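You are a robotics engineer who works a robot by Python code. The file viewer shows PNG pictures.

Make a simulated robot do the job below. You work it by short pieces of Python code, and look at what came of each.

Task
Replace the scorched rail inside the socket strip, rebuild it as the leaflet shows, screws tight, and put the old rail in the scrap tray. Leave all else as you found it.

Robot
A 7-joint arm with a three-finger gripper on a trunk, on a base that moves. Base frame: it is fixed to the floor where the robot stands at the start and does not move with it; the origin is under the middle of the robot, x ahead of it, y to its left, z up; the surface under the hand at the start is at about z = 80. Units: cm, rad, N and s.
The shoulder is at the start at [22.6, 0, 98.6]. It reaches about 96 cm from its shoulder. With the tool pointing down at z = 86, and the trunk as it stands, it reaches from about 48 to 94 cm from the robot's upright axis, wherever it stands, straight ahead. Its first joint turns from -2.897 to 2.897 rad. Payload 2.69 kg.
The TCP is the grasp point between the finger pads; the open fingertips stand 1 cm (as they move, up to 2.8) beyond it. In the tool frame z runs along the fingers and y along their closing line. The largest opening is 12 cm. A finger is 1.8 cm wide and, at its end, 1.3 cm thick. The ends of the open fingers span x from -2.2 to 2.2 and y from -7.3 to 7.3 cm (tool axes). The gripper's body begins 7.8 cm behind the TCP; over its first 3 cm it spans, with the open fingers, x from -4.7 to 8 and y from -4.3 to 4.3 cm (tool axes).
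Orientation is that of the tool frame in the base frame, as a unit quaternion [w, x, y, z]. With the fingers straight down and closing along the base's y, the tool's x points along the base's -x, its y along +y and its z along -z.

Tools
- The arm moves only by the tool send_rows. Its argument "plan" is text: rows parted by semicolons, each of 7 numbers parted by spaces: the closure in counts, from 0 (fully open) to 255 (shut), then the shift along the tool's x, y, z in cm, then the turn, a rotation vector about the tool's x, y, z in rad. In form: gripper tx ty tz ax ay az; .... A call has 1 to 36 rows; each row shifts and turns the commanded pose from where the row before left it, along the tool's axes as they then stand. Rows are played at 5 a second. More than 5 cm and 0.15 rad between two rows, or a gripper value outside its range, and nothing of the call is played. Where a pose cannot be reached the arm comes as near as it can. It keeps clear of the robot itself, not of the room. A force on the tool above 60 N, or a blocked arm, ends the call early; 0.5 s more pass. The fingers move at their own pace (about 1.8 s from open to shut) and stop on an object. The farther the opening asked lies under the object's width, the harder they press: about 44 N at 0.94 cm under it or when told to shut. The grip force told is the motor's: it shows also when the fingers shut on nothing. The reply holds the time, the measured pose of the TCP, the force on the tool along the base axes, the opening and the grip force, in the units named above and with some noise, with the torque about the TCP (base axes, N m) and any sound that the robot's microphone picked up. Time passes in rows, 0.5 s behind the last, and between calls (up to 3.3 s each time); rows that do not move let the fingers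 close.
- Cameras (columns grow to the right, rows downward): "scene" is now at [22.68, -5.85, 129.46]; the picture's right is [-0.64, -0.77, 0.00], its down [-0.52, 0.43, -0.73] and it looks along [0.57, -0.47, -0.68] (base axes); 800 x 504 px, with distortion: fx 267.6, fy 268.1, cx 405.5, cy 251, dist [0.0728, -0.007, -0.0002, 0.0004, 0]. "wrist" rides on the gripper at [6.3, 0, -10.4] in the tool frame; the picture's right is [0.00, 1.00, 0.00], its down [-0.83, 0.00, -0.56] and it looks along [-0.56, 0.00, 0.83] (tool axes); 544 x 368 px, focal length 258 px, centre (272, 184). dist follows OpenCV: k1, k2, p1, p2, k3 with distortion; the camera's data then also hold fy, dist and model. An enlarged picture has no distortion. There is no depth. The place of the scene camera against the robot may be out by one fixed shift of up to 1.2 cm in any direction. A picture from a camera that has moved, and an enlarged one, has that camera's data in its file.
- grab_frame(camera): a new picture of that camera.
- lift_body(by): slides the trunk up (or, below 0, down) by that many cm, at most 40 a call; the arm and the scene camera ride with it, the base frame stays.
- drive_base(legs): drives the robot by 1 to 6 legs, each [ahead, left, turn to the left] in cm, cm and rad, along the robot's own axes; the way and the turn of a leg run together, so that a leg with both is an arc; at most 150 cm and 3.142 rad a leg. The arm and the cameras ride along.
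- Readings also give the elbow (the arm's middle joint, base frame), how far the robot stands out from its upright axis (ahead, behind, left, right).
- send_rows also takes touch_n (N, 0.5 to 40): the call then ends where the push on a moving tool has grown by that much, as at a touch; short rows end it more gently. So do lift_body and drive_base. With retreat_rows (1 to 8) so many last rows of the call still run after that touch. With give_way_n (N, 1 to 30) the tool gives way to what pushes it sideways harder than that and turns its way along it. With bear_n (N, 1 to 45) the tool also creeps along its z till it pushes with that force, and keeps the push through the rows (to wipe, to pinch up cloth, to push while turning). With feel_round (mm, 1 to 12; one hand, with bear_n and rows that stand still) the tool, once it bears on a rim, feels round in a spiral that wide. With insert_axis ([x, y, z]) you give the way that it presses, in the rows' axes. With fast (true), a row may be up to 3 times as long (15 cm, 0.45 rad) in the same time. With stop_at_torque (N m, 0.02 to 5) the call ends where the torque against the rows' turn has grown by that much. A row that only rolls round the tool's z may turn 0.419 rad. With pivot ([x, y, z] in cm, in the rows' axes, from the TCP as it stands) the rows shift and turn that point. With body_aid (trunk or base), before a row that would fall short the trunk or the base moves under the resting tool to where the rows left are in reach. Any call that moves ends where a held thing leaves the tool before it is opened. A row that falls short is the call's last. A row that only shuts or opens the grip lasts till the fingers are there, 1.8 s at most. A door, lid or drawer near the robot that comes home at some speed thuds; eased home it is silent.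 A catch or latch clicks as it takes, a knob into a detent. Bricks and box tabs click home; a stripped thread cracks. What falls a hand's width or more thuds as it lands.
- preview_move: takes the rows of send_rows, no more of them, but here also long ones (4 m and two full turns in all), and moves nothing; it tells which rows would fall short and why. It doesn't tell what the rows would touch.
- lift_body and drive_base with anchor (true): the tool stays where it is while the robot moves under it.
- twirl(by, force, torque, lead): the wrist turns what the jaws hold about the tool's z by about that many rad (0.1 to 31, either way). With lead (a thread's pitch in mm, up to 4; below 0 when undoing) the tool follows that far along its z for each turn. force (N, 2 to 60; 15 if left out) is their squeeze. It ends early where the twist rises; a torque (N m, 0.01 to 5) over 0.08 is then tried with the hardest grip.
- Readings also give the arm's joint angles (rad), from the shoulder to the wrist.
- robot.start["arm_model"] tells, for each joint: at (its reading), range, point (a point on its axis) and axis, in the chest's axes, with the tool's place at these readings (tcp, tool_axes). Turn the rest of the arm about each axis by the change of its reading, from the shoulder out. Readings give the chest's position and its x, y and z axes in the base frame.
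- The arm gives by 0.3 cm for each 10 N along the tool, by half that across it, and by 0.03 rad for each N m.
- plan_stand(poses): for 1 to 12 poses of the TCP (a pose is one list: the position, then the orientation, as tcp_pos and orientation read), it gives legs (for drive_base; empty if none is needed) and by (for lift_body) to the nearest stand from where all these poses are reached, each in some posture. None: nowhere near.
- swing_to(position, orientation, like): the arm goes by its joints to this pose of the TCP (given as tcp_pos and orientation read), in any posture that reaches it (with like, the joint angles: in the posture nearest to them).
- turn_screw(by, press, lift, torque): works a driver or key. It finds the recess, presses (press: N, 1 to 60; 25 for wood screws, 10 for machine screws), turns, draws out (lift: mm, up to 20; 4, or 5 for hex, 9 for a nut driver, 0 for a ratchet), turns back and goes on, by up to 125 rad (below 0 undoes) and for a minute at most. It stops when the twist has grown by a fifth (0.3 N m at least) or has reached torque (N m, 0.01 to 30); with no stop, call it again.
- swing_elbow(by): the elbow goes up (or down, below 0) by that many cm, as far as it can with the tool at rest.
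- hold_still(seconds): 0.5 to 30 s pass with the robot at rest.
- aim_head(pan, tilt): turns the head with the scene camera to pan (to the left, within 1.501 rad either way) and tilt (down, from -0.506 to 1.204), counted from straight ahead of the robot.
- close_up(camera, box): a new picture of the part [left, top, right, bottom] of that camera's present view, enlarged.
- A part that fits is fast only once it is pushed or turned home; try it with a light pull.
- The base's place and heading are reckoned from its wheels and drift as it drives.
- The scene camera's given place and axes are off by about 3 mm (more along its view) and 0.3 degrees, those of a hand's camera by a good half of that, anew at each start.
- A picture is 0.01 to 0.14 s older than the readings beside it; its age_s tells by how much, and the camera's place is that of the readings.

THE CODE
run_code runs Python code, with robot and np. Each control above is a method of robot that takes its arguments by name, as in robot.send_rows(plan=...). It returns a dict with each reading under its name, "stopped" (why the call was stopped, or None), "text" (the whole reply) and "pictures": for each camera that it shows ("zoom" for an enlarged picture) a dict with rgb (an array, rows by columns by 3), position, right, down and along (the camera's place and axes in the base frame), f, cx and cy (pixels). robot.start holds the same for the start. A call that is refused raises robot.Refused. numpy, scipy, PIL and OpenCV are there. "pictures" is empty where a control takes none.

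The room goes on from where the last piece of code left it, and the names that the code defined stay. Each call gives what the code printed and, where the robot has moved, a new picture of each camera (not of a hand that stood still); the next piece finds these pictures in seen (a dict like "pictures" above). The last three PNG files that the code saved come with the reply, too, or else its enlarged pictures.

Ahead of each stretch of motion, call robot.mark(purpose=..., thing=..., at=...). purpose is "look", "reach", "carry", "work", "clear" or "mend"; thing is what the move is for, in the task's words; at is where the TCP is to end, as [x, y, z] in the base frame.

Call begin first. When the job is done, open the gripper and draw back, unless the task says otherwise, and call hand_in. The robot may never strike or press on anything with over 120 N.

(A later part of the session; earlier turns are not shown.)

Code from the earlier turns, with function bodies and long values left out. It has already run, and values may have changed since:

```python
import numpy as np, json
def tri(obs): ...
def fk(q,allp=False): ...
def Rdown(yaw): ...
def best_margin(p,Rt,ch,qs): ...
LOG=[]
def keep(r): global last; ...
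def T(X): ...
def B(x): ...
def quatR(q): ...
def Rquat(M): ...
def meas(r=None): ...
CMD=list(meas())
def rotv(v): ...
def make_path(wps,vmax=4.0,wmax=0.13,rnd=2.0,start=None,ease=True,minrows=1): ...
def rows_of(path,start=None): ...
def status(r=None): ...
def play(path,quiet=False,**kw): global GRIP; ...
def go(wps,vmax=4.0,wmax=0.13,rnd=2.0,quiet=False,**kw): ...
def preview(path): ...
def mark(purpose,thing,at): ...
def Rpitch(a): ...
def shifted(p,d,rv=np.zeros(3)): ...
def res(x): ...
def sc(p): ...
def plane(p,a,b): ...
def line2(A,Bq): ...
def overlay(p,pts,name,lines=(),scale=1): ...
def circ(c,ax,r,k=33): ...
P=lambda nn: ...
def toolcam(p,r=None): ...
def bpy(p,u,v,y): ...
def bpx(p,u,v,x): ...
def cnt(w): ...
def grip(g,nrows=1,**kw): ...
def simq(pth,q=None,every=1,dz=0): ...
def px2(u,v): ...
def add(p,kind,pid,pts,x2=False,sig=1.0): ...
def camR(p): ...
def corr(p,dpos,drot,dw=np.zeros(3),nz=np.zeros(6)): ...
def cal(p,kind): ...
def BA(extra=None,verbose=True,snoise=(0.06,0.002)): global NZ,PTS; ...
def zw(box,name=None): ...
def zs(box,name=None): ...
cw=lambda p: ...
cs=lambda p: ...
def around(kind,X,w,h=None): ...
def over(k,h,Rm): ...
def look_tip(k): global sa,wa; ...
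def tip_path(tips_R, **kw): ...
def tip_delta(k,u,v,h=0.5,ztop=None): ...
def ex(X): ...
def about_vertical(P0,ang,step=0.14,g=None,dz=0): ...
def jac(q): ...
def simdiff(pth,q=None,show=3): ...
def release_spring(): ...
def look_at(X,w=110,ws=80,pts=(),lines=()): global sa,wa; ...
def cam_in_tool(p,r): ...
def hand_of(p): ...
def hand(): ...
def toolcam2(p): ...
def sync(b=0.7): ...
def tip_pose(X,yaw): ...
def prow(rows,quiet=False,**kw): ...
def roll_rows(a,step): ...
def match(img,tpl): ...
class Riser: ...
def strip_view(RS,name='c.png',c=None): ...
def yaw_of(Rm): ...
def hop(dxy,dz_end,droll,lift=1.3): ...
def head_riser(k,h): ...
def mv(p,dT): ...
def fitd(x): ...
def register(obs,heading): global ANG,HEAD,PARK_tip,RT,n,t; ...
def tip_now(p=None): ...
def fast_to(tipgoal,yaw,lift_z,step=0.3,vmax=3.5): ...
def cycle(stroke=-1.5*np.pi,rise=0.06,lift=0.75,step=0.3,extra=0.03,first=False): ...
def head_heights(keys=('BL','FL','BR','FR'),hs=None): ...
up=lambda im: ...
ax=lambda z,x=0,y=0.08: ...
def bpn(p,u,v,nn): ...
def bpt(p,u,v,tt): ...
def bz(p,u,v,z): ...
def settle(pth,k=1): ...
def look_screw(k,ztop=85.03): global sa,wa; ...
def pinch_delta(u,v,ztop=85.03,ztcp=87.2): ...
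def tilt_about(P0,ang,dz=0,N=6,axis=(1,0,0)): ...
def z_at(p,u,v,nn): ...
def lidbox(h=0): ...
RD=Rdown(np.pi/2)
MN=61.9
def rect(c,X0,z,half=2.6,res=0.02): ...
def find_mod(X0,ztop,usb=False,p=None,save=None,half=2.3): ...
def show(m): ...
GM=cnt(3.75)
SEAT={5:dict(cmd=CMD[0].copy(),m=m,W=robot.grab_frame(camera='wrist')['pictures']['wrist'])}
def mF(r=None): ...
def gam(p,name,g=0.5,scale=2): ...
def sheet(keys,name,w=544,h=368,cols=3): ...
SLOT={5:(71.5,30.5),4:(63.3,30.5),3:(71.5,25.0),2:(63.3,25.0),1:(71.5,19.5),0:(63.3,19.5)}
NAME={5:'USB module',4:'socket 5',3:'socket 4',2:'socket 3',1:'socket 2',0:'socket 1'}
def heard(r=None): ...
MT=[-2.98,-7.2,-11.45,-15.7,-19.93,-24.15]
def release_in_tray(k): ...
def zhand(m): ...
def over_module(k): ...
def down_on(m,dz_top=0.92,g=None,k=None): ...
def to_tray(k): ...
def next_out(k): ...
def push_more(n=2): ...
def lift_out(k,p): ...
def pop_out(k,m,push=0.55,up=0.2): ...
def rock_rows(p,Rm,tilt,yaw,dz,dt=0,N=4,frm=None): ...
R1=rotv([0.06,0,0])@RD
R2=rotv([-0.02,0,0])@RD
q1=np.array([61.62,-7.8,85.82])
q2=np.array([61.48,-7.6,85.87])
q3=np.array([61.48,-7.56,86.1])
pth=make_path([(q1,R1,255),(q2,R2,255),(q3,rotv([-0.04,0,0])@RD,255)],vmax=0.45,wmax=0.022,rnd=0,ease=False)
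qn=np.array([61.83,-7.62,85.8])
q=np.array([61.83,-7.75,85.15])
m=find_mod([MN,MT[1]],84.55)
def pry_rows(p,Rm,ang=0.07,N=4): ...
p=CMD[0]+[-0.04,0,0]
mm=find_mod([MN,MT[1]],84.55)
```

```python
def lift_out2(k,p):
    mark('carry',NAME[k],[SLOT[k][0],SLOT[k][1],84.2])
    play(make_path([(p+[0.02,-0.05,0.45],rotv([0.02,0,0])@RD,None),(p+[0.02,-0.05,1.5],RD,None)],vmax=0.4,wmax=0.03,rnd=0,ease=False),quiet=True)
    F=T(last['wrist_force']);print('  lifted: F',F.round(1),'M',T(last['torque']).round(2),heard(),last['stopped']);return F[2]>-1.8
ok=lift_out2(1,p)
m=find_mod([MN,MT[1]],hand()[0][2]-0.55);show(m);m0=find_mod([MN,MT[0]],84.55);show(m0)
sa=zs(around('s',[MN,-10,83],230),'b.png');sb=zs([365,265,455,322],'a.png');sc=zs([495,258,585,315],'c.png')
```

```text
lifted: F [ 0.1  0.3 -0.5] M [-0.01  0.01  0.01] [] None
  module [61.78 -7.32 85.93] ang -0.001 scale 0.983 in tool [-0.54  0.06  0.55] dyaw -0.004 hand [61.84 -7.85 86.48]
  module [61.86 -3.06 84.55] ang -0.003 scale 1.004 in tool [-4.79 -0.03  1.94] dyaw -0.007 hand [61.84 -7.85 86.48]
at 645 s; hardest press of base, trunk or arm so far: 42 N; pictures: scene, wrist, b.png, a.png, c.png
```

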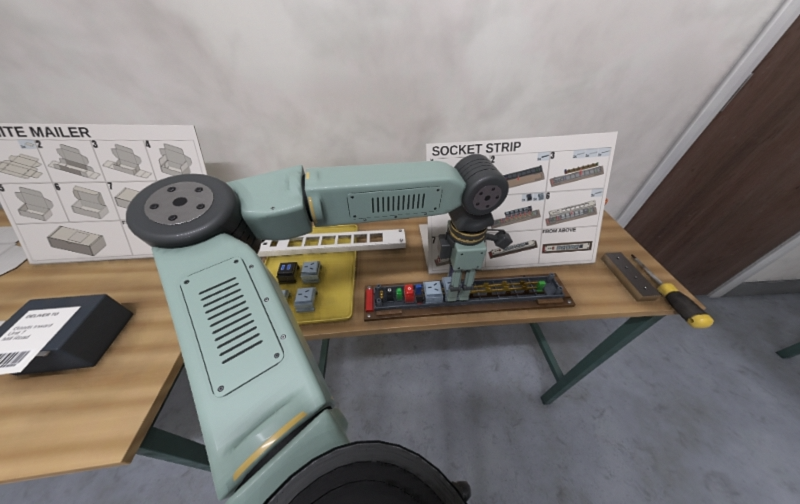

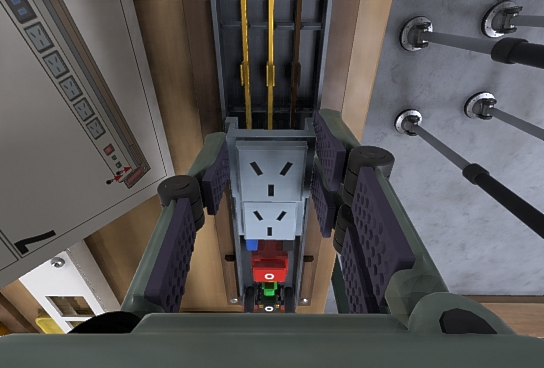

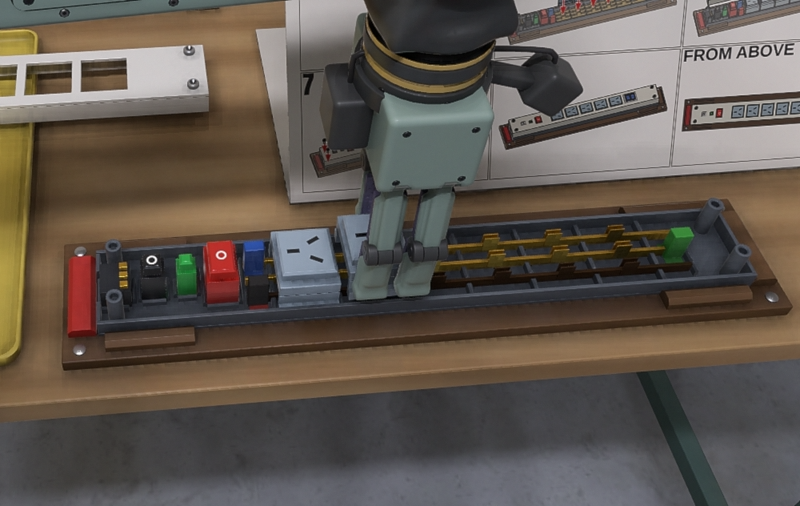

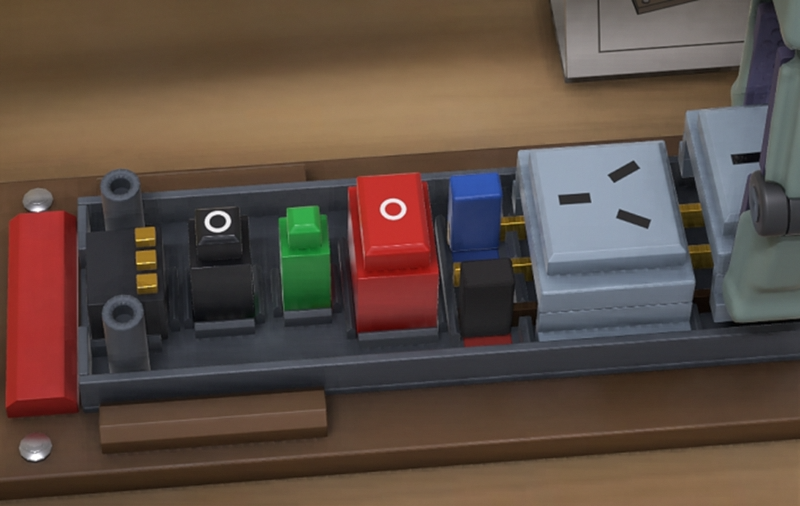

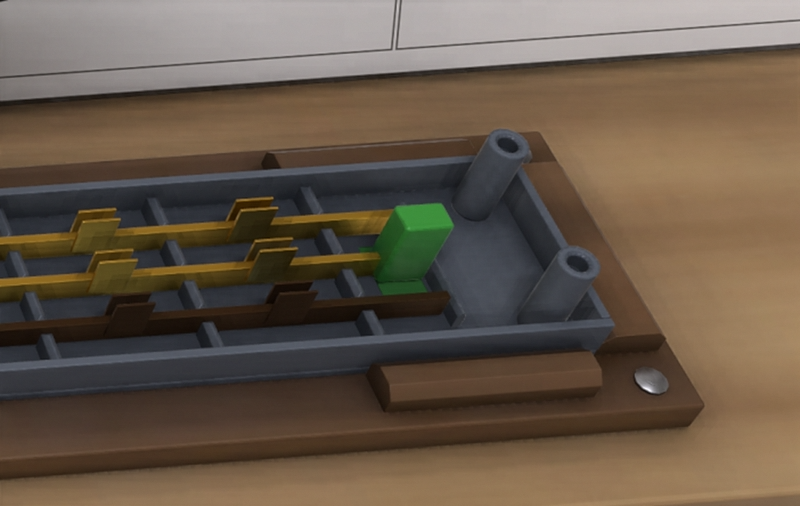

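```python
for r in LOG:
    if heard(r):
        p_,Rm=meas(r);print('t=%.1f'%r['time_s'],p_.round(2),'F',T(r['wrist_force']).round(1),'w',r['gripper_width'],r['grip_force'],heard(r))
print()
for r in LOG[-7:]:
    p_,Rm=meas(r);print('t=%.1f'%r['time_s'],p_.round(2),'F',T(r['wrist_force']).round(1),'M',T(r['torque']).round(2),'w',r['gripper_width'],r['grip_force'],heard(r))
```

```text
t=575.8 [ 62.17 -24.53  85.49] F [-0.9  7.2  1. ] w 4.39 43.1 ['heard: pop']
t=591.3 [ 62.14 -20.66  85.58] F [0.2 8.  2.4] w 4.42 42.0 ['heard: pop']
t=607.1 [ 61.99 -16.41  85.64] F [-2.5 15.2 -1.7] w 4.41 42.0 ['heard: pop']
t=620.5 [ 62.01 -12.08  85.71] F [-0.2  8.6 -0.9] w 4.41 41.7 ['heard: pop']
t=640.9 [61.94 -7.73 85.7 ] F [ 0.2  0.2 -0.2] w 4.86 0.1 ['heard: pop']
t=642.9 [62.08 -7.81 85.22] F [2.5 0.  5.1] w 4.39 42.5 ['heard: snap']
t=644.1 [62.06 -8.07 85.28] F [-0.3  1.   2.6] w 4.39 42.3 ['heard: pop']

t=638.3 [62.01 -7.91 85.82] F [-2.  20.8 -2.1] M [ 0.64 -0.06  0.05] w 4.4 41.5 []
t=640.1 [61.95 -7.49 85.77] F [10.   0.2 -3.5] M [ 0.48 -0.43 -0.12] w 4.4 41.2 []
t=640.9 [61.94 -7.73 85.7 ] F [ 0.2  0.2 -0.2] M [-0.01 -0.   -0.05] w 4.86 0.1 ['heard: pop']
t=641.8 [62.07 -7.86 85.18] F [-0.4  0.9  3.7] M [ 0.01  0.05 -0.01] w 4.86 0.2 []
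t=642.9 [62.08 -7.81 85.22] F [2.5 0.  5.1] M [0.03 0.07 0.04] w 4.39 42.5 ['heard: snap']
t=644.1 [62.06 -8.07 85.28] F [-0.3  1.   2.6] M [ 0.    0.07 -0.02] w 4.39 42.3 ['heard: pop']
t=645.5 [62.03 -7.89 86.64] F [ 0.1  0.3 -0.5] M [-0.01  0.01  0.01] w 4.39 42.3 []
at 645 s; hardest press of base, trunk or arm so far: 42 N; pictures: none, as the robot has not moved
```

```python
def to_tray(k,zend=84.1,zh=85.4):
    s=np.array([SLOT[k][0],SLOT[k][1]-0.4,zh]);mark('carry',NAME[k],s-[0,0,0.8])
    a=CMD[0]
    wps=[(np.r_[a[0],a[1]-0.3,89.8],RD,None),(np.array([62.3,a[1]+4,90.4]),RD,None),(np.array([62.8,max(8,a[1]+8),90.4]),RD,None),(np.r_[s[0],s[1]-1.0,89.8],RD,None),(np.r_[s[:2],88.0],RD,None),(s,RD,None)]
    play(make_path(wps,vmax=4.0,rnd=1.6),quiet=True)
    tp,_=hand();print('above tray',tp.round(2))
    r=play(make_path([(CMD[0]+[0,0,-(tp[2]-zend)],None,None)],vmax=0.25,ease=False),touch_n=3.5,quiet=True)
    print('  set down at',hand()[0].round(2),r['stopped'] and r['stopped'][:20],T(r['wrist_force']).round(1),heard())
    assert r['stopped'] or T(r['wrist_force'])[2]>1
to_tray(1,83.7,85.0);release_in_tray(1)
m=over_module(0)
m=down_on(m,dz_top=0.72,g=cnt(5.0),k=0)
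d=m['R']@(m['loc']-np.array([m['loc'][0],0.06,0]));d[2]=84.55+0.42-zhand(m);print(d)
assert abs(d[0])<0.3 and -0.7<d[2]<0.1
p=CMD[0]+d
play([(p,RD,cnt(4.9)),(p,RD,255),(p,RD,255)])
mm=find_mod([MN,MT[0]],84.55);show(mm)
SEAT[0]=dict(cmd=CMD[0].copy(),m=mm,W=robot.grab_frame(camera='wrist')['pictures']['wrist'])
mark('work',NAME[0],p+[0,-0.2,0.15])
play(pry_rows(p,RD))
if heard(): lift_out2(0,p)
sa=zs(around('s',[MN,-10,83],230),'b.png')
```

```text
above tray [66.41 12.3  90.08]
  set down at [66.49 12.31 83.77] stopped in row 26: t [-0.6  0.7  0.3] []
  module [61.91 -3.29 84.55] ang -0.005 scale 1.001 in tool [-0.21 -0.15  3.56] dyaw -0.008 hand [61.74 -3.51 88.11]
  module [61.88 -3.15 84.55] ang -0.002 scale 1.008 in tool [-0.54  0.18  0.83] dyaw 0.003 hand [62.06 -3.69 85.38]
  z above top 0.73 None
[-0.122  0.001 -0.315]
t=659.5 tcp [61.91 -3.56 85.13] cmd [62.11 -3.57 85.16] rot err [ 0.  0. -0.] F [ 1.1 -0.2  2.5] M [ 0.   -0.01  0.01] w 4.39 gf 42.0 stop None
   q [-0.578, 1.745, 1.504, 2.164, 1.389, 1.527, 0.195] elbow [ 52.  31. 110.] trunk [-60.8, 0.5]
   >> mean force: [-0.6, 0.42, 3.27] | joints allow a turn about the tool's z of: [2.793, -3.316] | hardest press of base, trunk or arm so far: 42 N
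  module [61.92 -3.06 84.55] ang -0.005 scale 0.999 in tool [-0.42  0.05  0.5 ] dyaw -0.005 hand [61.97 -3.48 85.05]
t=660.6 tcp [62.15 -3.83 85.23] cmd [62.11 -3.75 85.3 ] rot err [-0.003 -0.001 -0.   ] F [-0.1  1.1  2.3] M [-0.03  0.13 -0.04] w 4.39 gf 42.1 stop None
   q [-0.531, 1.777, 1.522, 2.145, 1.384, 1.564, 0.169] elbow [ 53.  29. 111.] trunk [-60.8, 0.5]
   >> joints allow a turn about the tool's z of: [2.793, -3.142] | heard: pop | hardest press of base, trunk or arm so far: 42 N
  lifted: F [-0.7  0.4 -0.4] M [0.   0.02 0.01] [] None
at 662 s; hardest press of base, trunk or arm so far: 42 N; pictures: scene, wrist, b.png
```

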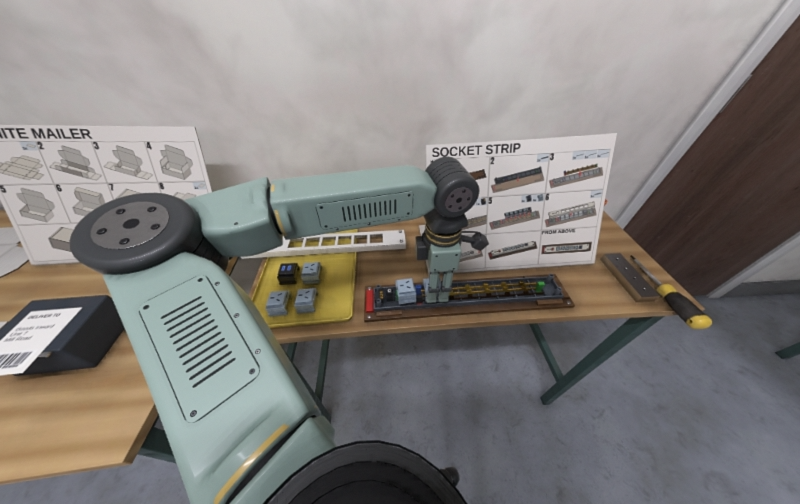

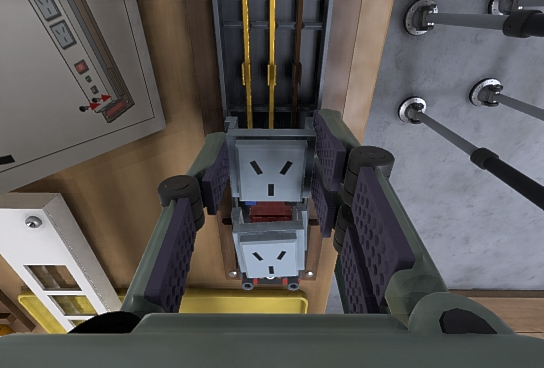

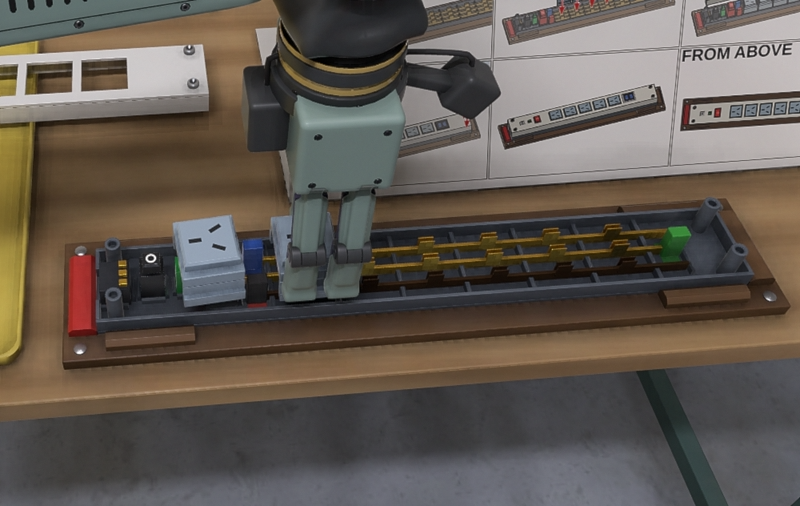

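```python
for r in LOG[-10:-4]:
    p_,Rm=meas(r);print('t=%.1f'%r['time_s'],p_.round(2),'F',T(r['wrist_force']).round(1),'M',T(r['torque']).round(2),'w',r['gripper_width'],r['grip_force'],heard(r),r['stopped'])
print(LOG[-10]['text']);print(LOG[-9]['text'])
sb=zs([365,260,455,317],'a.png');wa=zw([202,190,342,285],'b.png')
```

```text
t=644.1 [62.06 -8.07 85.28] F [-0.3  1.   2.6] M [ 0.    0.07 -0.02] w 4.39 42.3 ['heard: pop'] None
t=645.5 [62.03 -7.89 86.64] F [ 0.1  0.3 -0.5] M [-0.01  0.01  0.01] w 4.39 42.3 [] None
t=647.6 [66.53 12.37 90.17] F [ 0.  -0.1 -0.5] M [-0.03 -0.03  0.01] w 0.03 32.9 [] stopped in row 9: the held thing left the tool; the commanded pose is now the measured one
t=653.7 [66.53 12.29 83.77] F [-0.6  0.7  0.3] M [0.01 0.04 0.  ] w 0.03 32.2 [] stopped in row 26: the force on the tool changed by as much as was asked; the commanded pose now lies on the row's line, as far along as the tool got
t=654.7 [66.54 12.4  83.85] F [-0.4  0.   3.6] M [-0.03  0.07  0.  ] w 5.75 1.1 [] None
t=656.6 [61.79 -3.33 88.12] F [ 0.5  0.3 -0.1] M [-0.03 -0.   -0.03] w 5.59 0.0 [] None
time_s: 644.1
tcp_pos: [54.29, -31.13, 85.28]
orientation: [0.029, -0.556, 0.83, 0.019]
wrist_force: [0.1, 1.0, 2.6]
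torque: [0.03, 0.06, -0.02]
gripper_width: 4.39
grip_force: 42.3
joint angles: [-0.401, 1.801, 1.539, 2.087, 1.363, 1.555, 0.101]
elbow: [60.77, 2.71, 111.16]
joints allow a turn about the tool's z of: [2.793, -3.142]
trunk travel left (down, up): [-60.5, 0.8]
robot x, y, heading: [3.27, 2.46, -0.182]
stands out: [63.7, 30.6, 30.6, 33.6]
chest position: [15.76, 0.29, 102.88]
chest axes: [[0.984, -0.1784, 0.0002], [0.1784, 0.984, 0.0001], [-0.0002, -0.0001, 1.0]]
head pan, tilt: [-0.3, 0.801]
heard: pop
hardest press of base, trunk or arm so far: 42 N
time_s: 645.5
tcp_pos: [54.33, -30.95, 86.64]
orientation: [0.002, -0.557, 0.83, -0.002]
wrist_force: [0.2, 0.2, -0.5]
torque: [-0.01, 0.01, 0.01]
gripper_width: 4.39
grip_force: 42.3
joint angles: [-0.457, 1.789, 1.491, 2.112, 1.347, 1.527, 0.122]
elbow: [60.43, 4.8, 111.01]
joints allow a turn about the tool's z of: [2.793, -3.142]
trunk travel left (down, up): [-60.5, 0.8]
robot x, y, heading: [3.27, 2.47, -0.182]
stands out: [63.5, 30.6, 30.6, 32.6]
chest position: [15.78, 0.29, 102.87]
chest axes: [[0.984, -0.1782, 0.0], [0.1782, 0.984, 0.0001], [0.0, -0.0001, 1.0]]
head pan, tilt: [-0.3, 0.801]
hardest press of base, trunk or arm so far: 42 N
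at 662 s; hardest press of base, trunk or arm so far: 42 N; pictures: a.png, b.png
```

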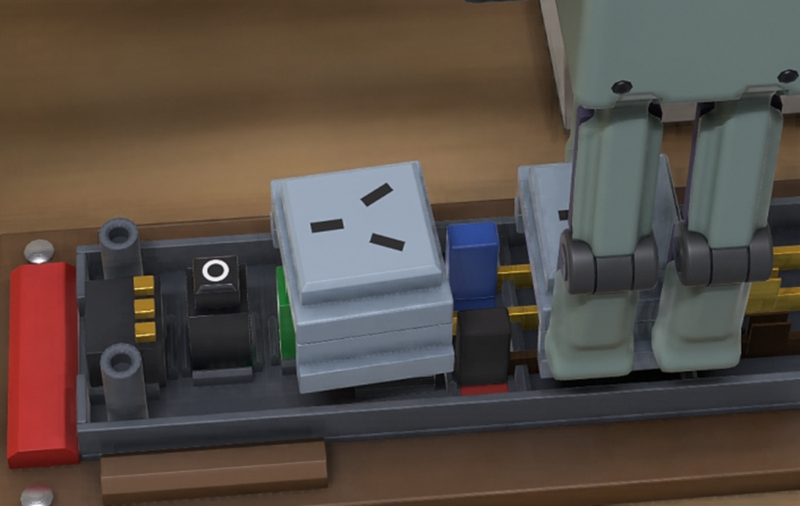

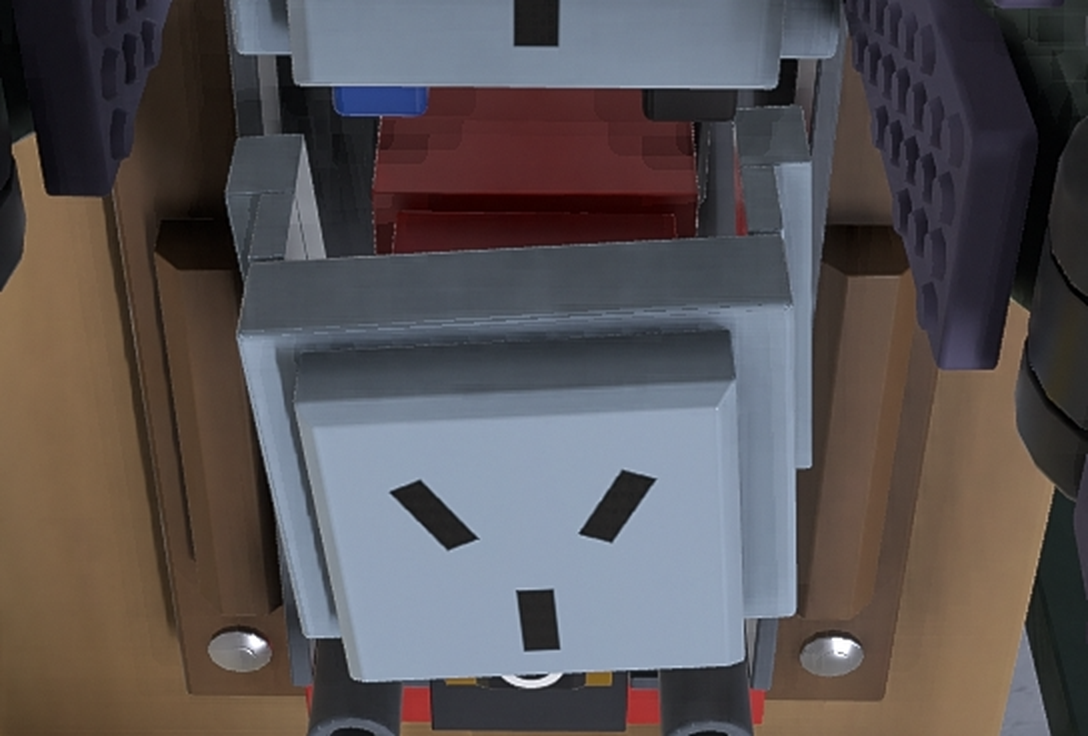

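```python
a=np.array([61.81,-7.8,86.65]);s=np.array([71.5,19.1,85.0])
wps=[(np.r_[a[0],a[1]-0.3,89.8],RD,None),(np.array([62.3,a[1]+4,90.4]),RD,None),(np.array([62.8,max(8,a[1]+8),90.4]),RD,None),(np.r_[s[0],s[1]-1.0,89.8],RD,None),(np.r_[s[:2],88.0],RD,None),(s,RD,None)]
pth=make_path(wps,vmax=4.0,rnd=1.6,start=(a,RD))
P=np.array([a]+[x[0] for x in pth]);print(P.round(1))
tt=np.arange(0,3,0.01);U=np.stack([np.interp(tt,np.arange(len(P))*0.2,P[:,i]) for i in range(3)],1)
for tau,order in ((0.2,1),(0.1,2)):
    Y=U.copy()
    for o in range(order):
        Z=Y.copy()
        for i in range(1,len(tt)):Z[i]=Z[i-1]+(Y[i]-Z[i-1])*0.01/tau
        Y=Z
    print(tau,order,[(round(y[1],1),round(y[2]-3.85,1)) for y in Y[20:130:10]])
mm=find_mod([MN,MT[0]],hand()[0][2]-0.55);show(mm)
for z in (85.8,86.1,86.4):
    m1=find_mod([61.8,2.6],z,p=wa);show(m1)
c=cs(sb);print([bz(c,u,v,86.1).round(2) for u,v in ((327,226),(377,194),(387,242))])
print([T(tri([(cs(sb),u,v),(cw(wa),*px2(a_,b_))])[0]).round(2) for u,v,a_,b_ in ((327,226,538,619),(377,194,434,514),(387,242,618,506))])
```

```text
[[61.8 -7.8 86.6]
 [61.8 -8.  88.4]
 [62.1 -5.7 90.1]
 [62.4 -1.8 90.4]
 [62.5  2.1 90.4]
 [62.7  6.  90.4]
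 [64.1  9.5 90.3]
 [66.7 12.5 90.1]
 [69.2 15.4 90. ]
 [71.4 18.4 89.2]
 [71.5 19.1 86.4]
 [71.5 19.1 85. ]]
0.2 1 [(np.float64(-7.9), np.float64(83.5)), (np.float64(-7.6), np.float64(84.1)), (np.float64(-7.1), np.float64(84.8)), (np.float64(-6.1), np.float64(85.5)), (np.float64(-4.7), np.float64(85.9)), (np.float64(-3.1), np.float64(86.1)), (np.float64(-1.3), np.float64(86.3)), (np.float64(0.5), np.float64(86.4)), (np.float64(2.4), np.float64(86.5)), (np.float64(4.2), np.float64(86.5)), (np.float64(6.1), np.float64(86.5))]
0.1 2 [(np.float64(-7.8), np.float64(83.4)), (np.float64(-7.7), np.float64(84.0)), (np.float64(-7.2), np.float64(84.8)), (np.float64(-6.3), np.float64(85.5)), (np.float64(-4.9), np.float64(86.0)), (np.float64(-3.2), np.float64(86.3)), (np.float64(-1.4), np.float64(86.4)), (np.float64(0.5), np.float64(86.5)), (np.float64(2.5), np.float64(86.5)), (np.float64(4.4), np.float64(86.5)), (np.float64(6.3), np.float64(86.5))]
  module [61.94 -3.15 86.  ] ang -0.005 scale 0.992 in tool [-0.49  0.06  0.55] dyaw -0.005 hand [62.   -3.65 86.55]
  module [61.99  3.53 85.8 ] ang 0.079 scale 1.044 in tool [-7.17  0.01  0.78] dyaw 0.079 hand [62.   -3.65 86.55]
  module [61.99  3.16 86.1 ] ang 0.079 scale 1.016 in tool [-6.81  0.01  0.48] dyaw 0.078 hand [62.   -3.65 86.55]
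  module [61.98  2.8  86.4 ] ang 0.079 scale 0.988 in tool [-6.45  0.01  0.17] dyaw 0.079 hand [62.   -3.65 86.55]
[array([62.03,  3.75, 86.1 ]), array([62.89,  2.45, 86.1 ]), array([61.43,  2.35, 86.1 ])]
[array([61.92,  3.76, 86.27]), array([62.75,  2.47, 86.28]), array([61.29,  2.36, 86.28])]
at 662 s; hardest press of base, trunk or arm so far: 42 N; pictures: 805_zoom.png
```

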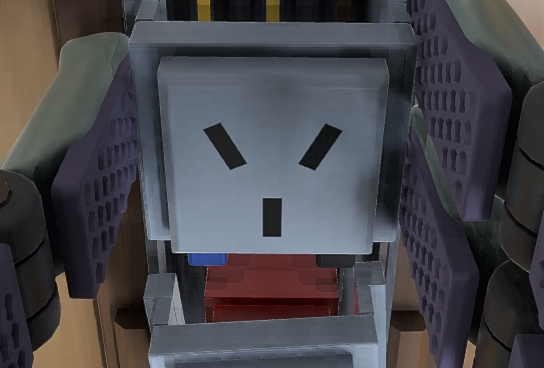

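```python
def must(r,allow=False):
    if r['stopped'] and not allow: status(r);raise Exception('stopped: '+r['stopped'])
    if heard(r): print('  ',heard(r))
    return r
def set_down(zend):
    tp,_=hand();print('  above',tp.round(2),'w',last['gripper_width']);assert last['gripper_width']>4
    r=play(make_path([(CMD[0]+[0,0,-(tp[2]-zend)],None,None)],vmax=0.25,ease=False),touch_n=3.5,quiet=True)
    print('  set down at',hand()[0].round(2),r['stopped'] and r['stopped'][:20],T(r['wrist_force']).round(1),heard())
    assert (r['stopped'] or T(r['wrist_force'])[2]>1) and r['gripper_width']>4
SLOT[0]=(71.5,19.5);SLOT[1]=(63.3,19.5)
k=0;s=np.array([SLOT[k][0],SLOT[k][1]-0.4,85.0]);a=CMD[0].copy();mark('carry',NAME[k],s-[0,0,0.8])
wps=[(np.r_[a[0],a[1]-0.3,91.5],RD,None),(np.array([63,2,92.2]),RD,None),(np.array([66,10,91.5]),RD,None),(np.r_[s[0],s[1]-0.8,89.3],RD,None),(np.r_[s[:2],87.5],RD,None),(s,RD,None)]
must(play(make_path(wps,vmax=2.8,rnd=1.4),quiet=True))
set_down(83.7)
m=find_mod(SLOT[0],hand()[0][2]-0.55);show(m)
```

```text
above [71.18 19.1  84.81] w 4.39
  set down at [71.38 19.08 84.27] stopped in row 4: th [ 0.7  0.2 -0.5] []
  module [71.33 19.57 83.72] ang -0.004 scale 0.990 in tool [-0.49  0.06  0.55] dyaw -0.005 hand [71.38 19.08 84.27]
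at 667 s; hardest press of base, trunk or arm so far: 42 N; pictures: scene, wrist, 812_zoom.png
```

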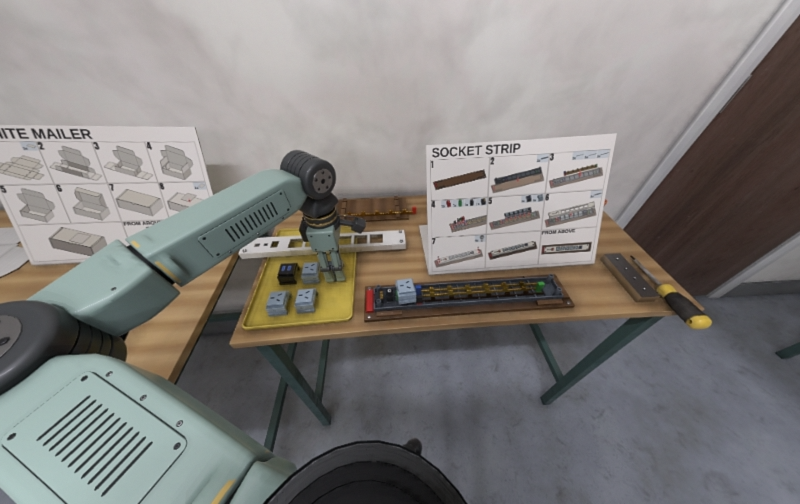

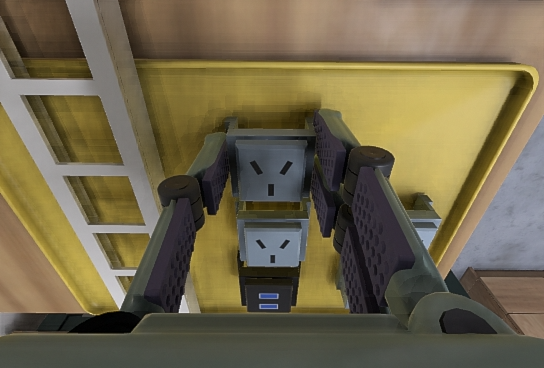

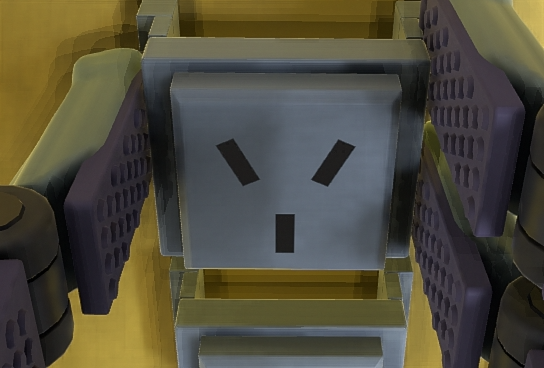

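```python
sR1=zs([400,262,490,319]);sR2=zs([480,258,570,315]);sRack=zs([318,175,428,244])
release_in_tray(0)
tg=np.array([62.03,2.63,89.7]);Rm=Rdown(np.pi/2+0.08);mark('mend',NAME[1],np.r_[tg[:2],87.2])
a=CMD[0].copy()
wps=[(np.r_[a[:2],88.3],RD,None),(np.array([67,12,90.6]),None,cnt(5.8)),(np.r_[tg[0],tg[1]+1,90.6],Rm,None),(tg,Rm,None)]
must(play(make_path(wps,vmax=3.5,rnd=1.4),quiet=True))
m=find_mod([61.95,2.93],86.28);show(m)
m=down_on(m,g=cnt(5.3),k=1)
d=m['R']@(m['loc']-np.array([m['loc'][0],0.06,0]));d[2]=86.28+0.92-zhand(m);print(d);assert np.abs(d).max()<0.35
p=CMD[0]+d;Rm=CMD[1].copy()
must(play([(p,Rm,cnt(4.8)),(p,Rm,GM),(p,Rm,GM)]))
m=find_mod([61.95,2.93],86.28);show(m)
sa=zs([365,255,455,312],'a.png')
```

```text
module [61.93  2.84 86.28] ang 0.079 scale 0.992 in tool [-0.46 -0.17  3.32] dyaw -0.001 hand [61.79  2.35 89.6 ]
  module [61.94  2.86 86.28] ang 0.079 scale 0.993 in tool [-0.26  0.19  0.89] dyaw -0.000 hand [62.16  2.61 87.17]
  z above top 0.97 None
[-0.133 -0.007 -0.052]
t=672.3 tcp [62.11  2.53 87.32] cmd [62.13  2.72 87.13] rot err [ 0.002 -0.001  0.001] F [-1.   0.1  0.3] M [-0.03 -0.01 -0.03] w 4.39 gf 24.2 stop None
   q [-0.754, 1.765, 1.421, 2.189, 1.33, 1.581, 0.253] elbow [ 48.  35. 110.] trunk [-60.3, 1.1]
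   >> mean force: [0.17, 0.03, 0.24] | joints allow a turn about the tool's z of: [2.793, -3.316] | hardest press of base, trunk or arm so far: 42 N
  module [61.94  2.81 86.28] ang 0.080 scale 1.002 in tool [-0.3   0.06  0.99] dyaw 0.000 hand [62.02  2.51 87.27]
at 672 s; hardest press of base, trunk or arm so far: 42 N; pictures: scene, wrist, a.png
```

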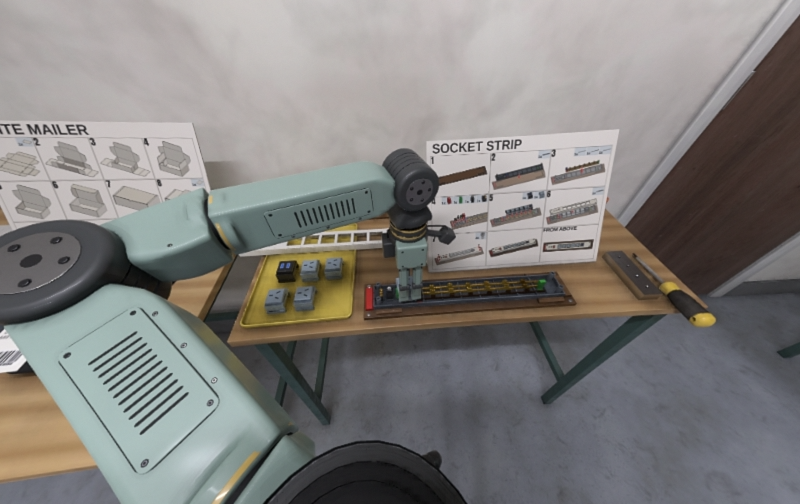

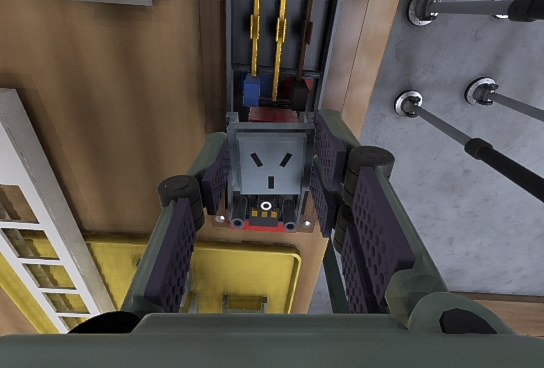

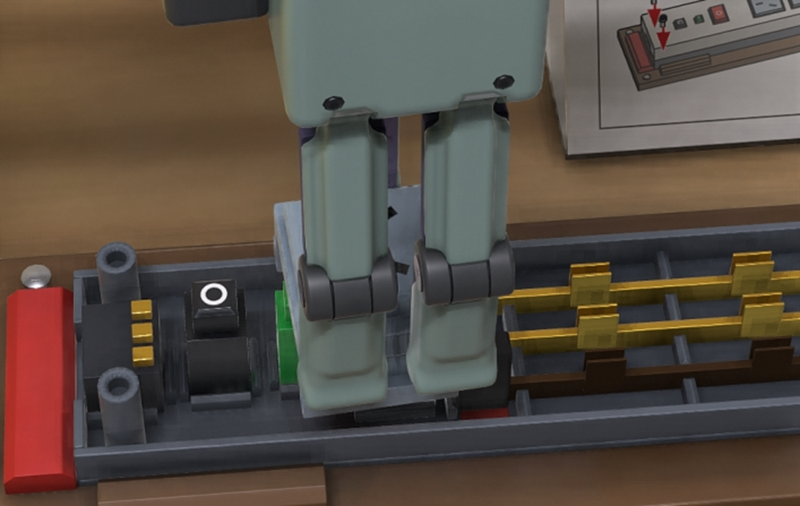

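```python
wTag=zw([212,20,342,120])
k=1;s=np.array([SLOT[k][0],SLOT[k][1]-0.3,85.3]);a=CMD[0].copy();mark('mend',NAME[k],s-[0,0,0.7])
wps=[(np.r_[a[:2],91.0],None,None),(np.array([62.8,9,91.5]),RD,None),(np.r_[s[0],s[1]-0.8,89.8],RD,None),(np.r_[s[:2],87.8],RD,None),(s,RD,None)]
must(play(make_path(wps,vmax=2.8,rnd=1.2),quiet=True))
set_down(84.1)
sR1=zs([385,262,475,319],'a.png');sR2=zs([480,258,570,315],'b.png');gam(wTag,'c.png',0.6)
```

```text
above [63.06 19.17 85.2 ] w 4.39
  set down at [63.31 19.13 84.72] stopped in row 5: th [0.1 0.1 0.1] []
at 676 s; hardest press of base, trunk or arm so far: 42 N; pictures: scene, wrist, a.png, b.png, c.png
```

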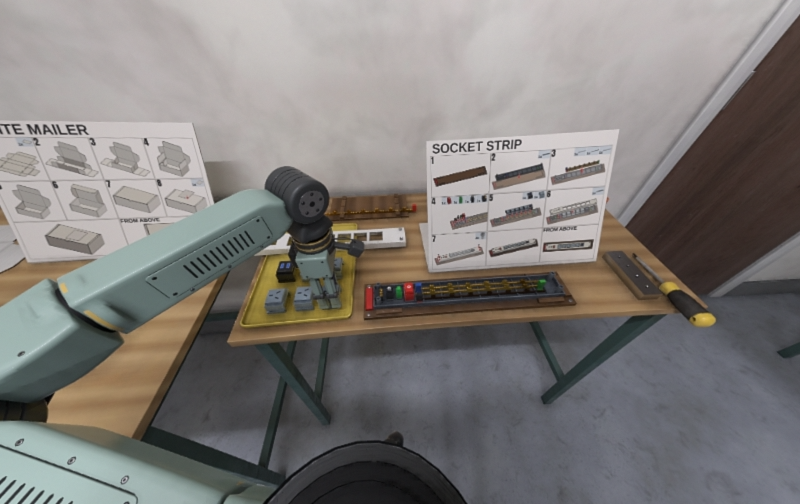

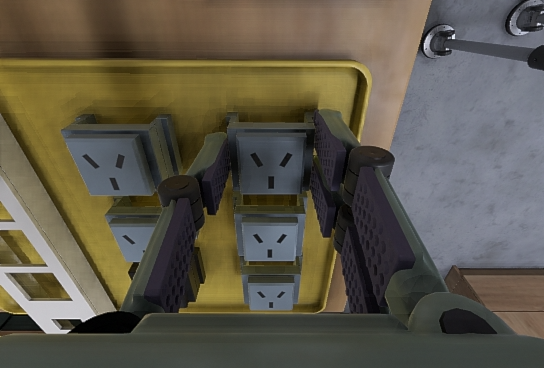

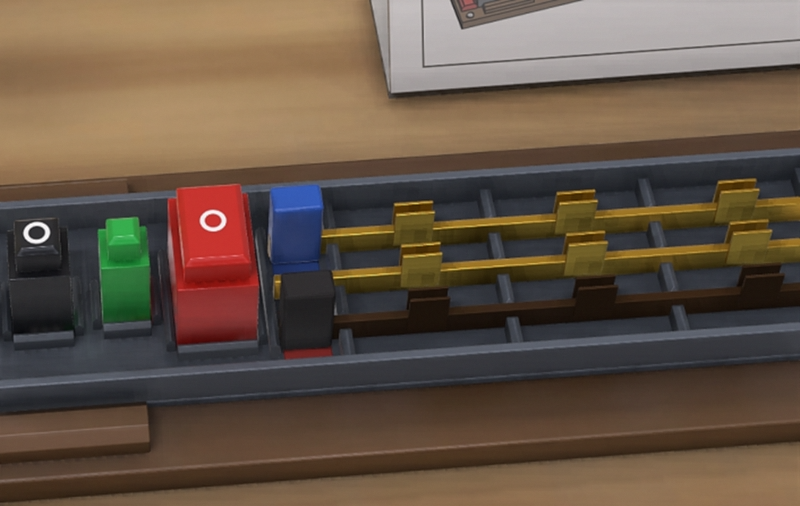

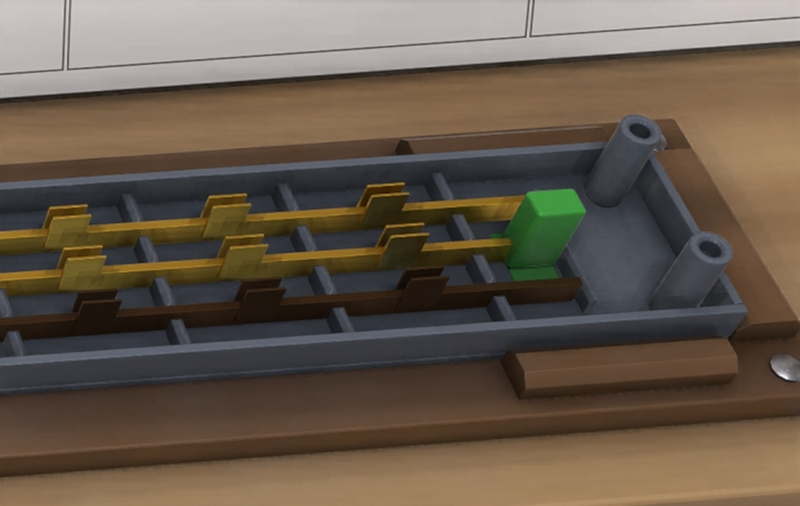

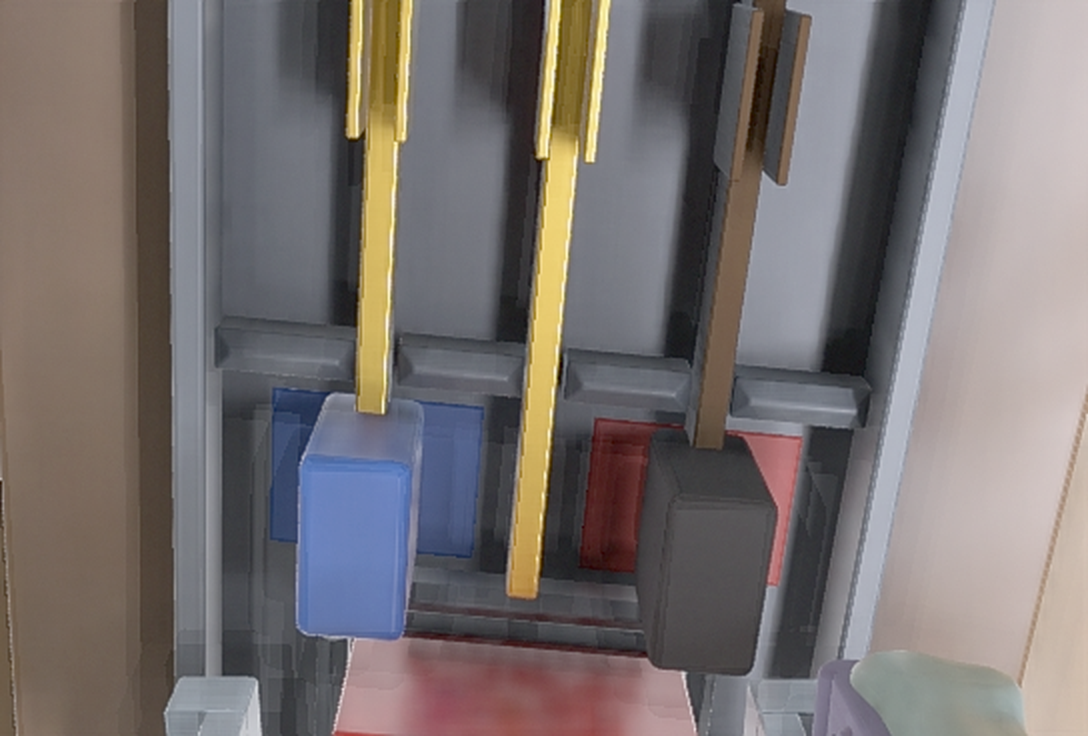

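```python
c1=cs(sR1);c2=cw(wTag)
def tr(us,vs,uw,vw):
    X,e=tri([(c1,us,vs),(c2,*px2(uw,vw))]);return T(X).round(2),np.round(e,1).tolist()
print('blue back-right',tr(319,185,304,458),'back-left',tr(270,187,299,634))
print('black back-right',tr(331,269,675,497),'back-left',tr(281,271,650,668))
for z in (83.5,83.7,83.9): print(z,[bz(c2,*px2(u,v),z)[:2].round(2) for u,v in ((675,497),(776,505),(752,672),(650,668))],[bz(c2,*px2(u,v),z)[:2].round(2) for u,v in ((304,458),(410,462),(403,638),(299,634))])
print('clip mid back-left',tr(399,244,541,159),'clip back',tr(393,204,353,138))
print('mid rail end top',tr(274,276,508,597))
print('red patch',tr(283,356,781,585))
print('switch',[bz(c1,u,v,84.65).round(2) for u,v in ((176,187),(241,184),(248,256),(181,260))])
c3=cs(sR2)
for z in (82.0,82.2):print('right end of front rail',bz(c3,578,279,z))
print(robot.start['arm_model'])
```

```text
blue back-right (array([63.65, -0.67, 83.57]), [[1.1, 0.6], [-1.1, 2.0]]) back-left (array([63.66,  0.57, 83.61]), [[1.2, 0.8], [-1.4, 2.1]])
black back-right (array([61.01, -0.63, 83.65]), [[1.6, 0.6], [-1.5, 2.7]]) back-left (array([61.04,  0.6 , 83.67]), [[1.6, 0.8], [-1.6, 2.5]])
83.5 [array([60.98, -0.64]), array([60.25, -0.64]), array([60.23,  0.58]), array([61.  ,  0.61])] [array([63.64, -0.68]), array([62.89, -0.72]), array([62.87,  0.54]), array([63.65,  0.58])]
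83.7 [array([61.  , -0.68]), array([60.28, -0.69]), array([60.26,  0.51]), array([61.02,  0.55])] [array([63.63, -0.73]), array([62.88, -0.76]), array([62.87,  0.48]), array([63.63,  0.51])]
83.9 [array([61.02, -0.73]), array([60.31, -0.74]), array([60.29,  0.45]), array([61.04,  0.48])] [array([63.61, -0.77]), array([62.88, -0.81]), array([62.86,  0.41]), array([63.62,  0.45])]
clip mid back-left (array([62.15, -2.57, 82.89]), [[2.6, 0.7], [-2.0, 5.1]]) clip back (array([63.43, -2.59, 82.84]), [[2.0, 0.6], [-1.5, 3.9]])
mid rail end top (array([62.09,  0.62, 82.  ]), [[0.7, 0.4], [-0.7, 1.1]])
red patch (array([59.87,  0.54, 81.66]), [[5.1, 2.1], [-4.3, 7.4]])
switch [array([63.1 ,  3.03, 84.65]), array([63.05,  1.42, 84.65]), array([60.88,  1.48, 84.65]), array([60.91,  3.1 , 84.65])]
right end of front rail [ 60.623 -28.316  82.   ]
right end of front rail [ 60.489 -28.178  82.2  ]
{'at': [-1.02049, 1.68215, 1.16483, 1.93417, 1.31022, 1.90415, 2.16089], 'range': [[-2.86234, 2.86234], [-1.15192, 2.16421], [-2.56563, 2.56563], [0.03491, 2.56563], [-2.86234, 2.86234], [-2.00713, 2.00713], [-3.00197, 3.00197]], 'point': [[10.0, 0.0, 10.0], [10.0, 0.0, 0.0], [15.61, 9.15, 1.2], [31.39, 28.67, 5.39], [40.11, 21.77, 10.02], [52.99, 2.55, 18.03], [52.99, 2.55, 11.03]], 'axis': [[0.0, 0.0, -1.0], [0.8524, -0.5229, 0.0], [0.5197, 0.8471, 0.1112], [0.39, -0.1194, -0.9131], [0.5258, -0.7851, 0.3272], [0.8309, 0.5564, 0.0], [0.0, -0.0001, -1.0]], 'slides': [False, False, False, False, False, False, False], 'tcp': [52.99, 2.55, -5.51], 'tool_axes': [[-1.0, 0.0, 0.0], [0.0, 1.0, -0.0001], [0.0, -0.0001, -1.0]]}
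at 676 s; hardest press of base, trunk or arm so far: 42 N; pictures: none, as the robot has not moved
```

```python
release_in_tray(1)
TAG=np.array([60.63,-0.05,83.63])
tg=np.array([TAG[0]+0.08,TAG[1],88.0]);mark('reach','scorched rail',np.r_[tg[:2],85.35])
a=CMD[0].copy()
wps=[(np.r_[a[:2],88.0],RD,None),(np.array([62,13,89.2]),RD,cnt(4.5)),(np.r_[tg[0],tg[1]+1.5,89.0],RD,cnt(1.45)),(tg,RD,cnt(1.45))]
must(play(settle(make_path(wps,vmax=3.0,rnd=1.2))))
def tagbox(X,w=0.39,l=0.62):return [np.array([X+[a,b,0] for a,b in ((w,l),(w,-l),(-w,-l),(-w,l),(w,l))])]
def look_tag(X=None,box=[222,110,322,178]):
    global wa
    wa=zw(box);tp,Rm=hand_of(wa);print('hand',tp.round(2));gam(wa,'a.png',0.6)
look_tag()
```

```text
t=678.9 tcp [60.61 -0.03 87.86] cmd [60.71 -0.05 88.  ] rot err [ 0.003 -0.002  0.004] F [-0.6  0.1  0.3] M [-0.01 -0.01  0.  ] w 1.46 gf 0.0 stop None
   q [-0.696, 1.778, 1.405, 2.217, 1.307, 1.58, 0.241] elbow [ 48.  34. 110.] trunk [-60.0, 1.3]
   >> joints allow a turn about the tool's z of: [2.793, -3.316] | hardest press of base, trunk or arm so far: 42 N
hand [60.5  -0.16 87.81]
at 679 s; hardest press of base, trunk or arm so far: 42 N; pictures: scene, wrist, a.png
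```

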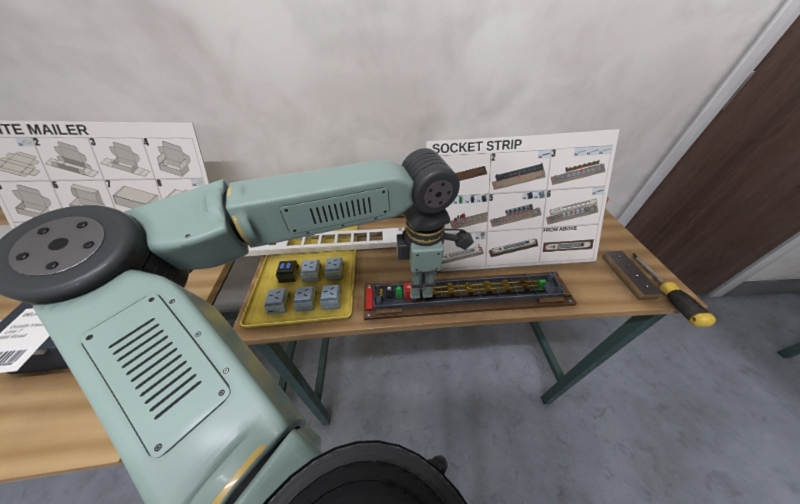

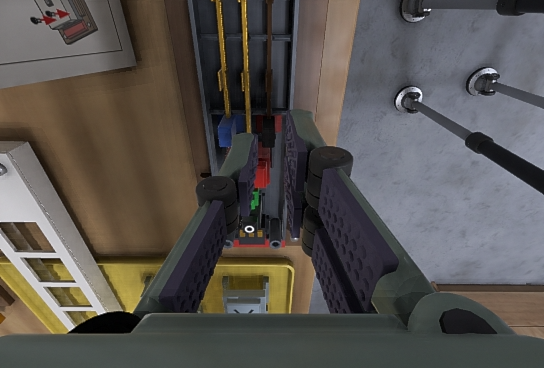

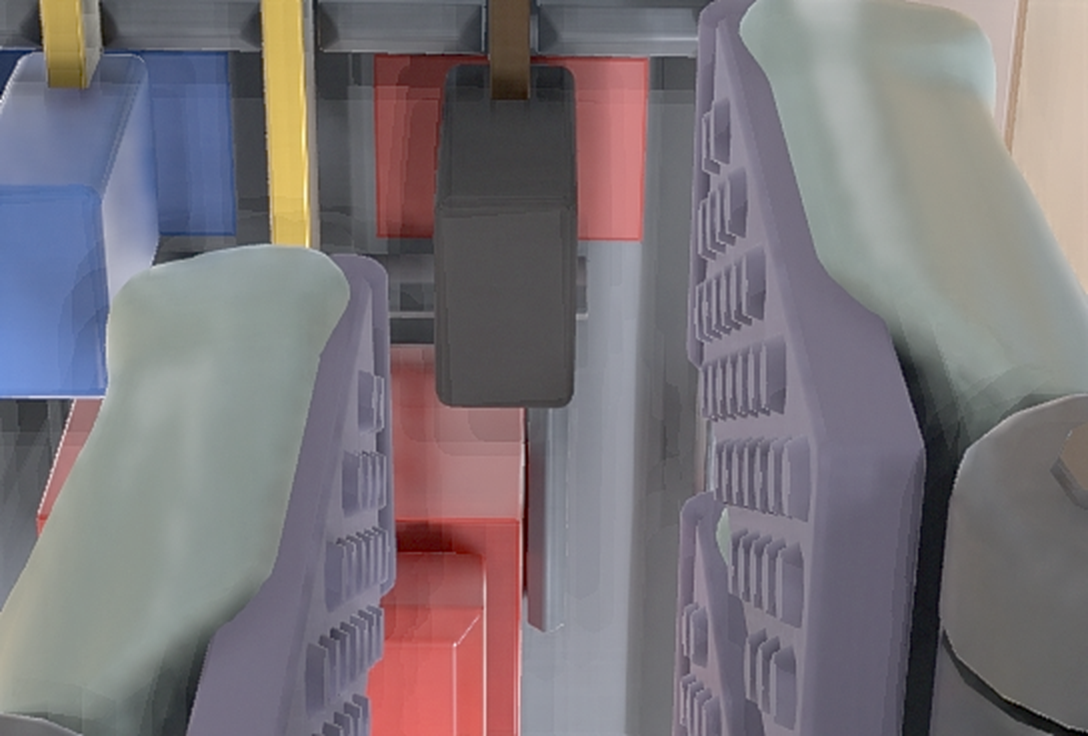

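```python
def tag_loc(pts,z=83.63):
    tp,Rm=hand_of(wa);P=[bz(cw(wa),*px2(u,v),z) for u,v in pts];X=np.mean(P,0)
    print('tag',X.round(2),'size',np.round([np.linalg.norm(P[0]-P[1]),np.linalg.norm(P[1]-P[2])],2),'in tool',(Rm.T@(X-tp)).round(2));return X,tp,Rm
X,tp,Rm=tag_loc([(435,200),(578,200),(572,406),(439,406)])
d=X-tp+[0.06-0.1,0,0];d[2]=85.6-0.5*(tp[2]+meas()[0][2]);print(d)
r=play(settle(make_path([(CMD[0]+d,RD,None)],vmax=0.5)),touch_n=4)
look_tag(box=[222,115,322,183]);sa=zs(around('s',TAG,70),'b.png')
```

```text
tag [60.61 -0.13 83.63] size [0.79 1.25] in tool [-0.01 -0.11  4.18]
[ 0.07   0.03  -2.236]
t=680.5 tcp [60.7  -0.03 85.72] cmd [60.78 -0.02 85.76] rot err [ 0.001 -0.003  0.004] F [ 0.5 -0.4 -0.2] M [ 0.    0.   -0.01] w 1.46 gf 0.0 stop None
   q [-0.695, 1.754, 1.454, 2.227, 1.356, 1.552, 0.239] elbow [ 49.  34. 109.] trunk [-60.0, 1.3]
   >> joints allow a turn about the tool's z of: [2.793, -3.316] | hardest press of base, trunk or arm so far: 42 N
hand [60.66 -0.08 85.65]
at 681 s; hardest press of base, trunk or arm so far: 42 N; pictures: scene, wrist, a.png, b.png
```

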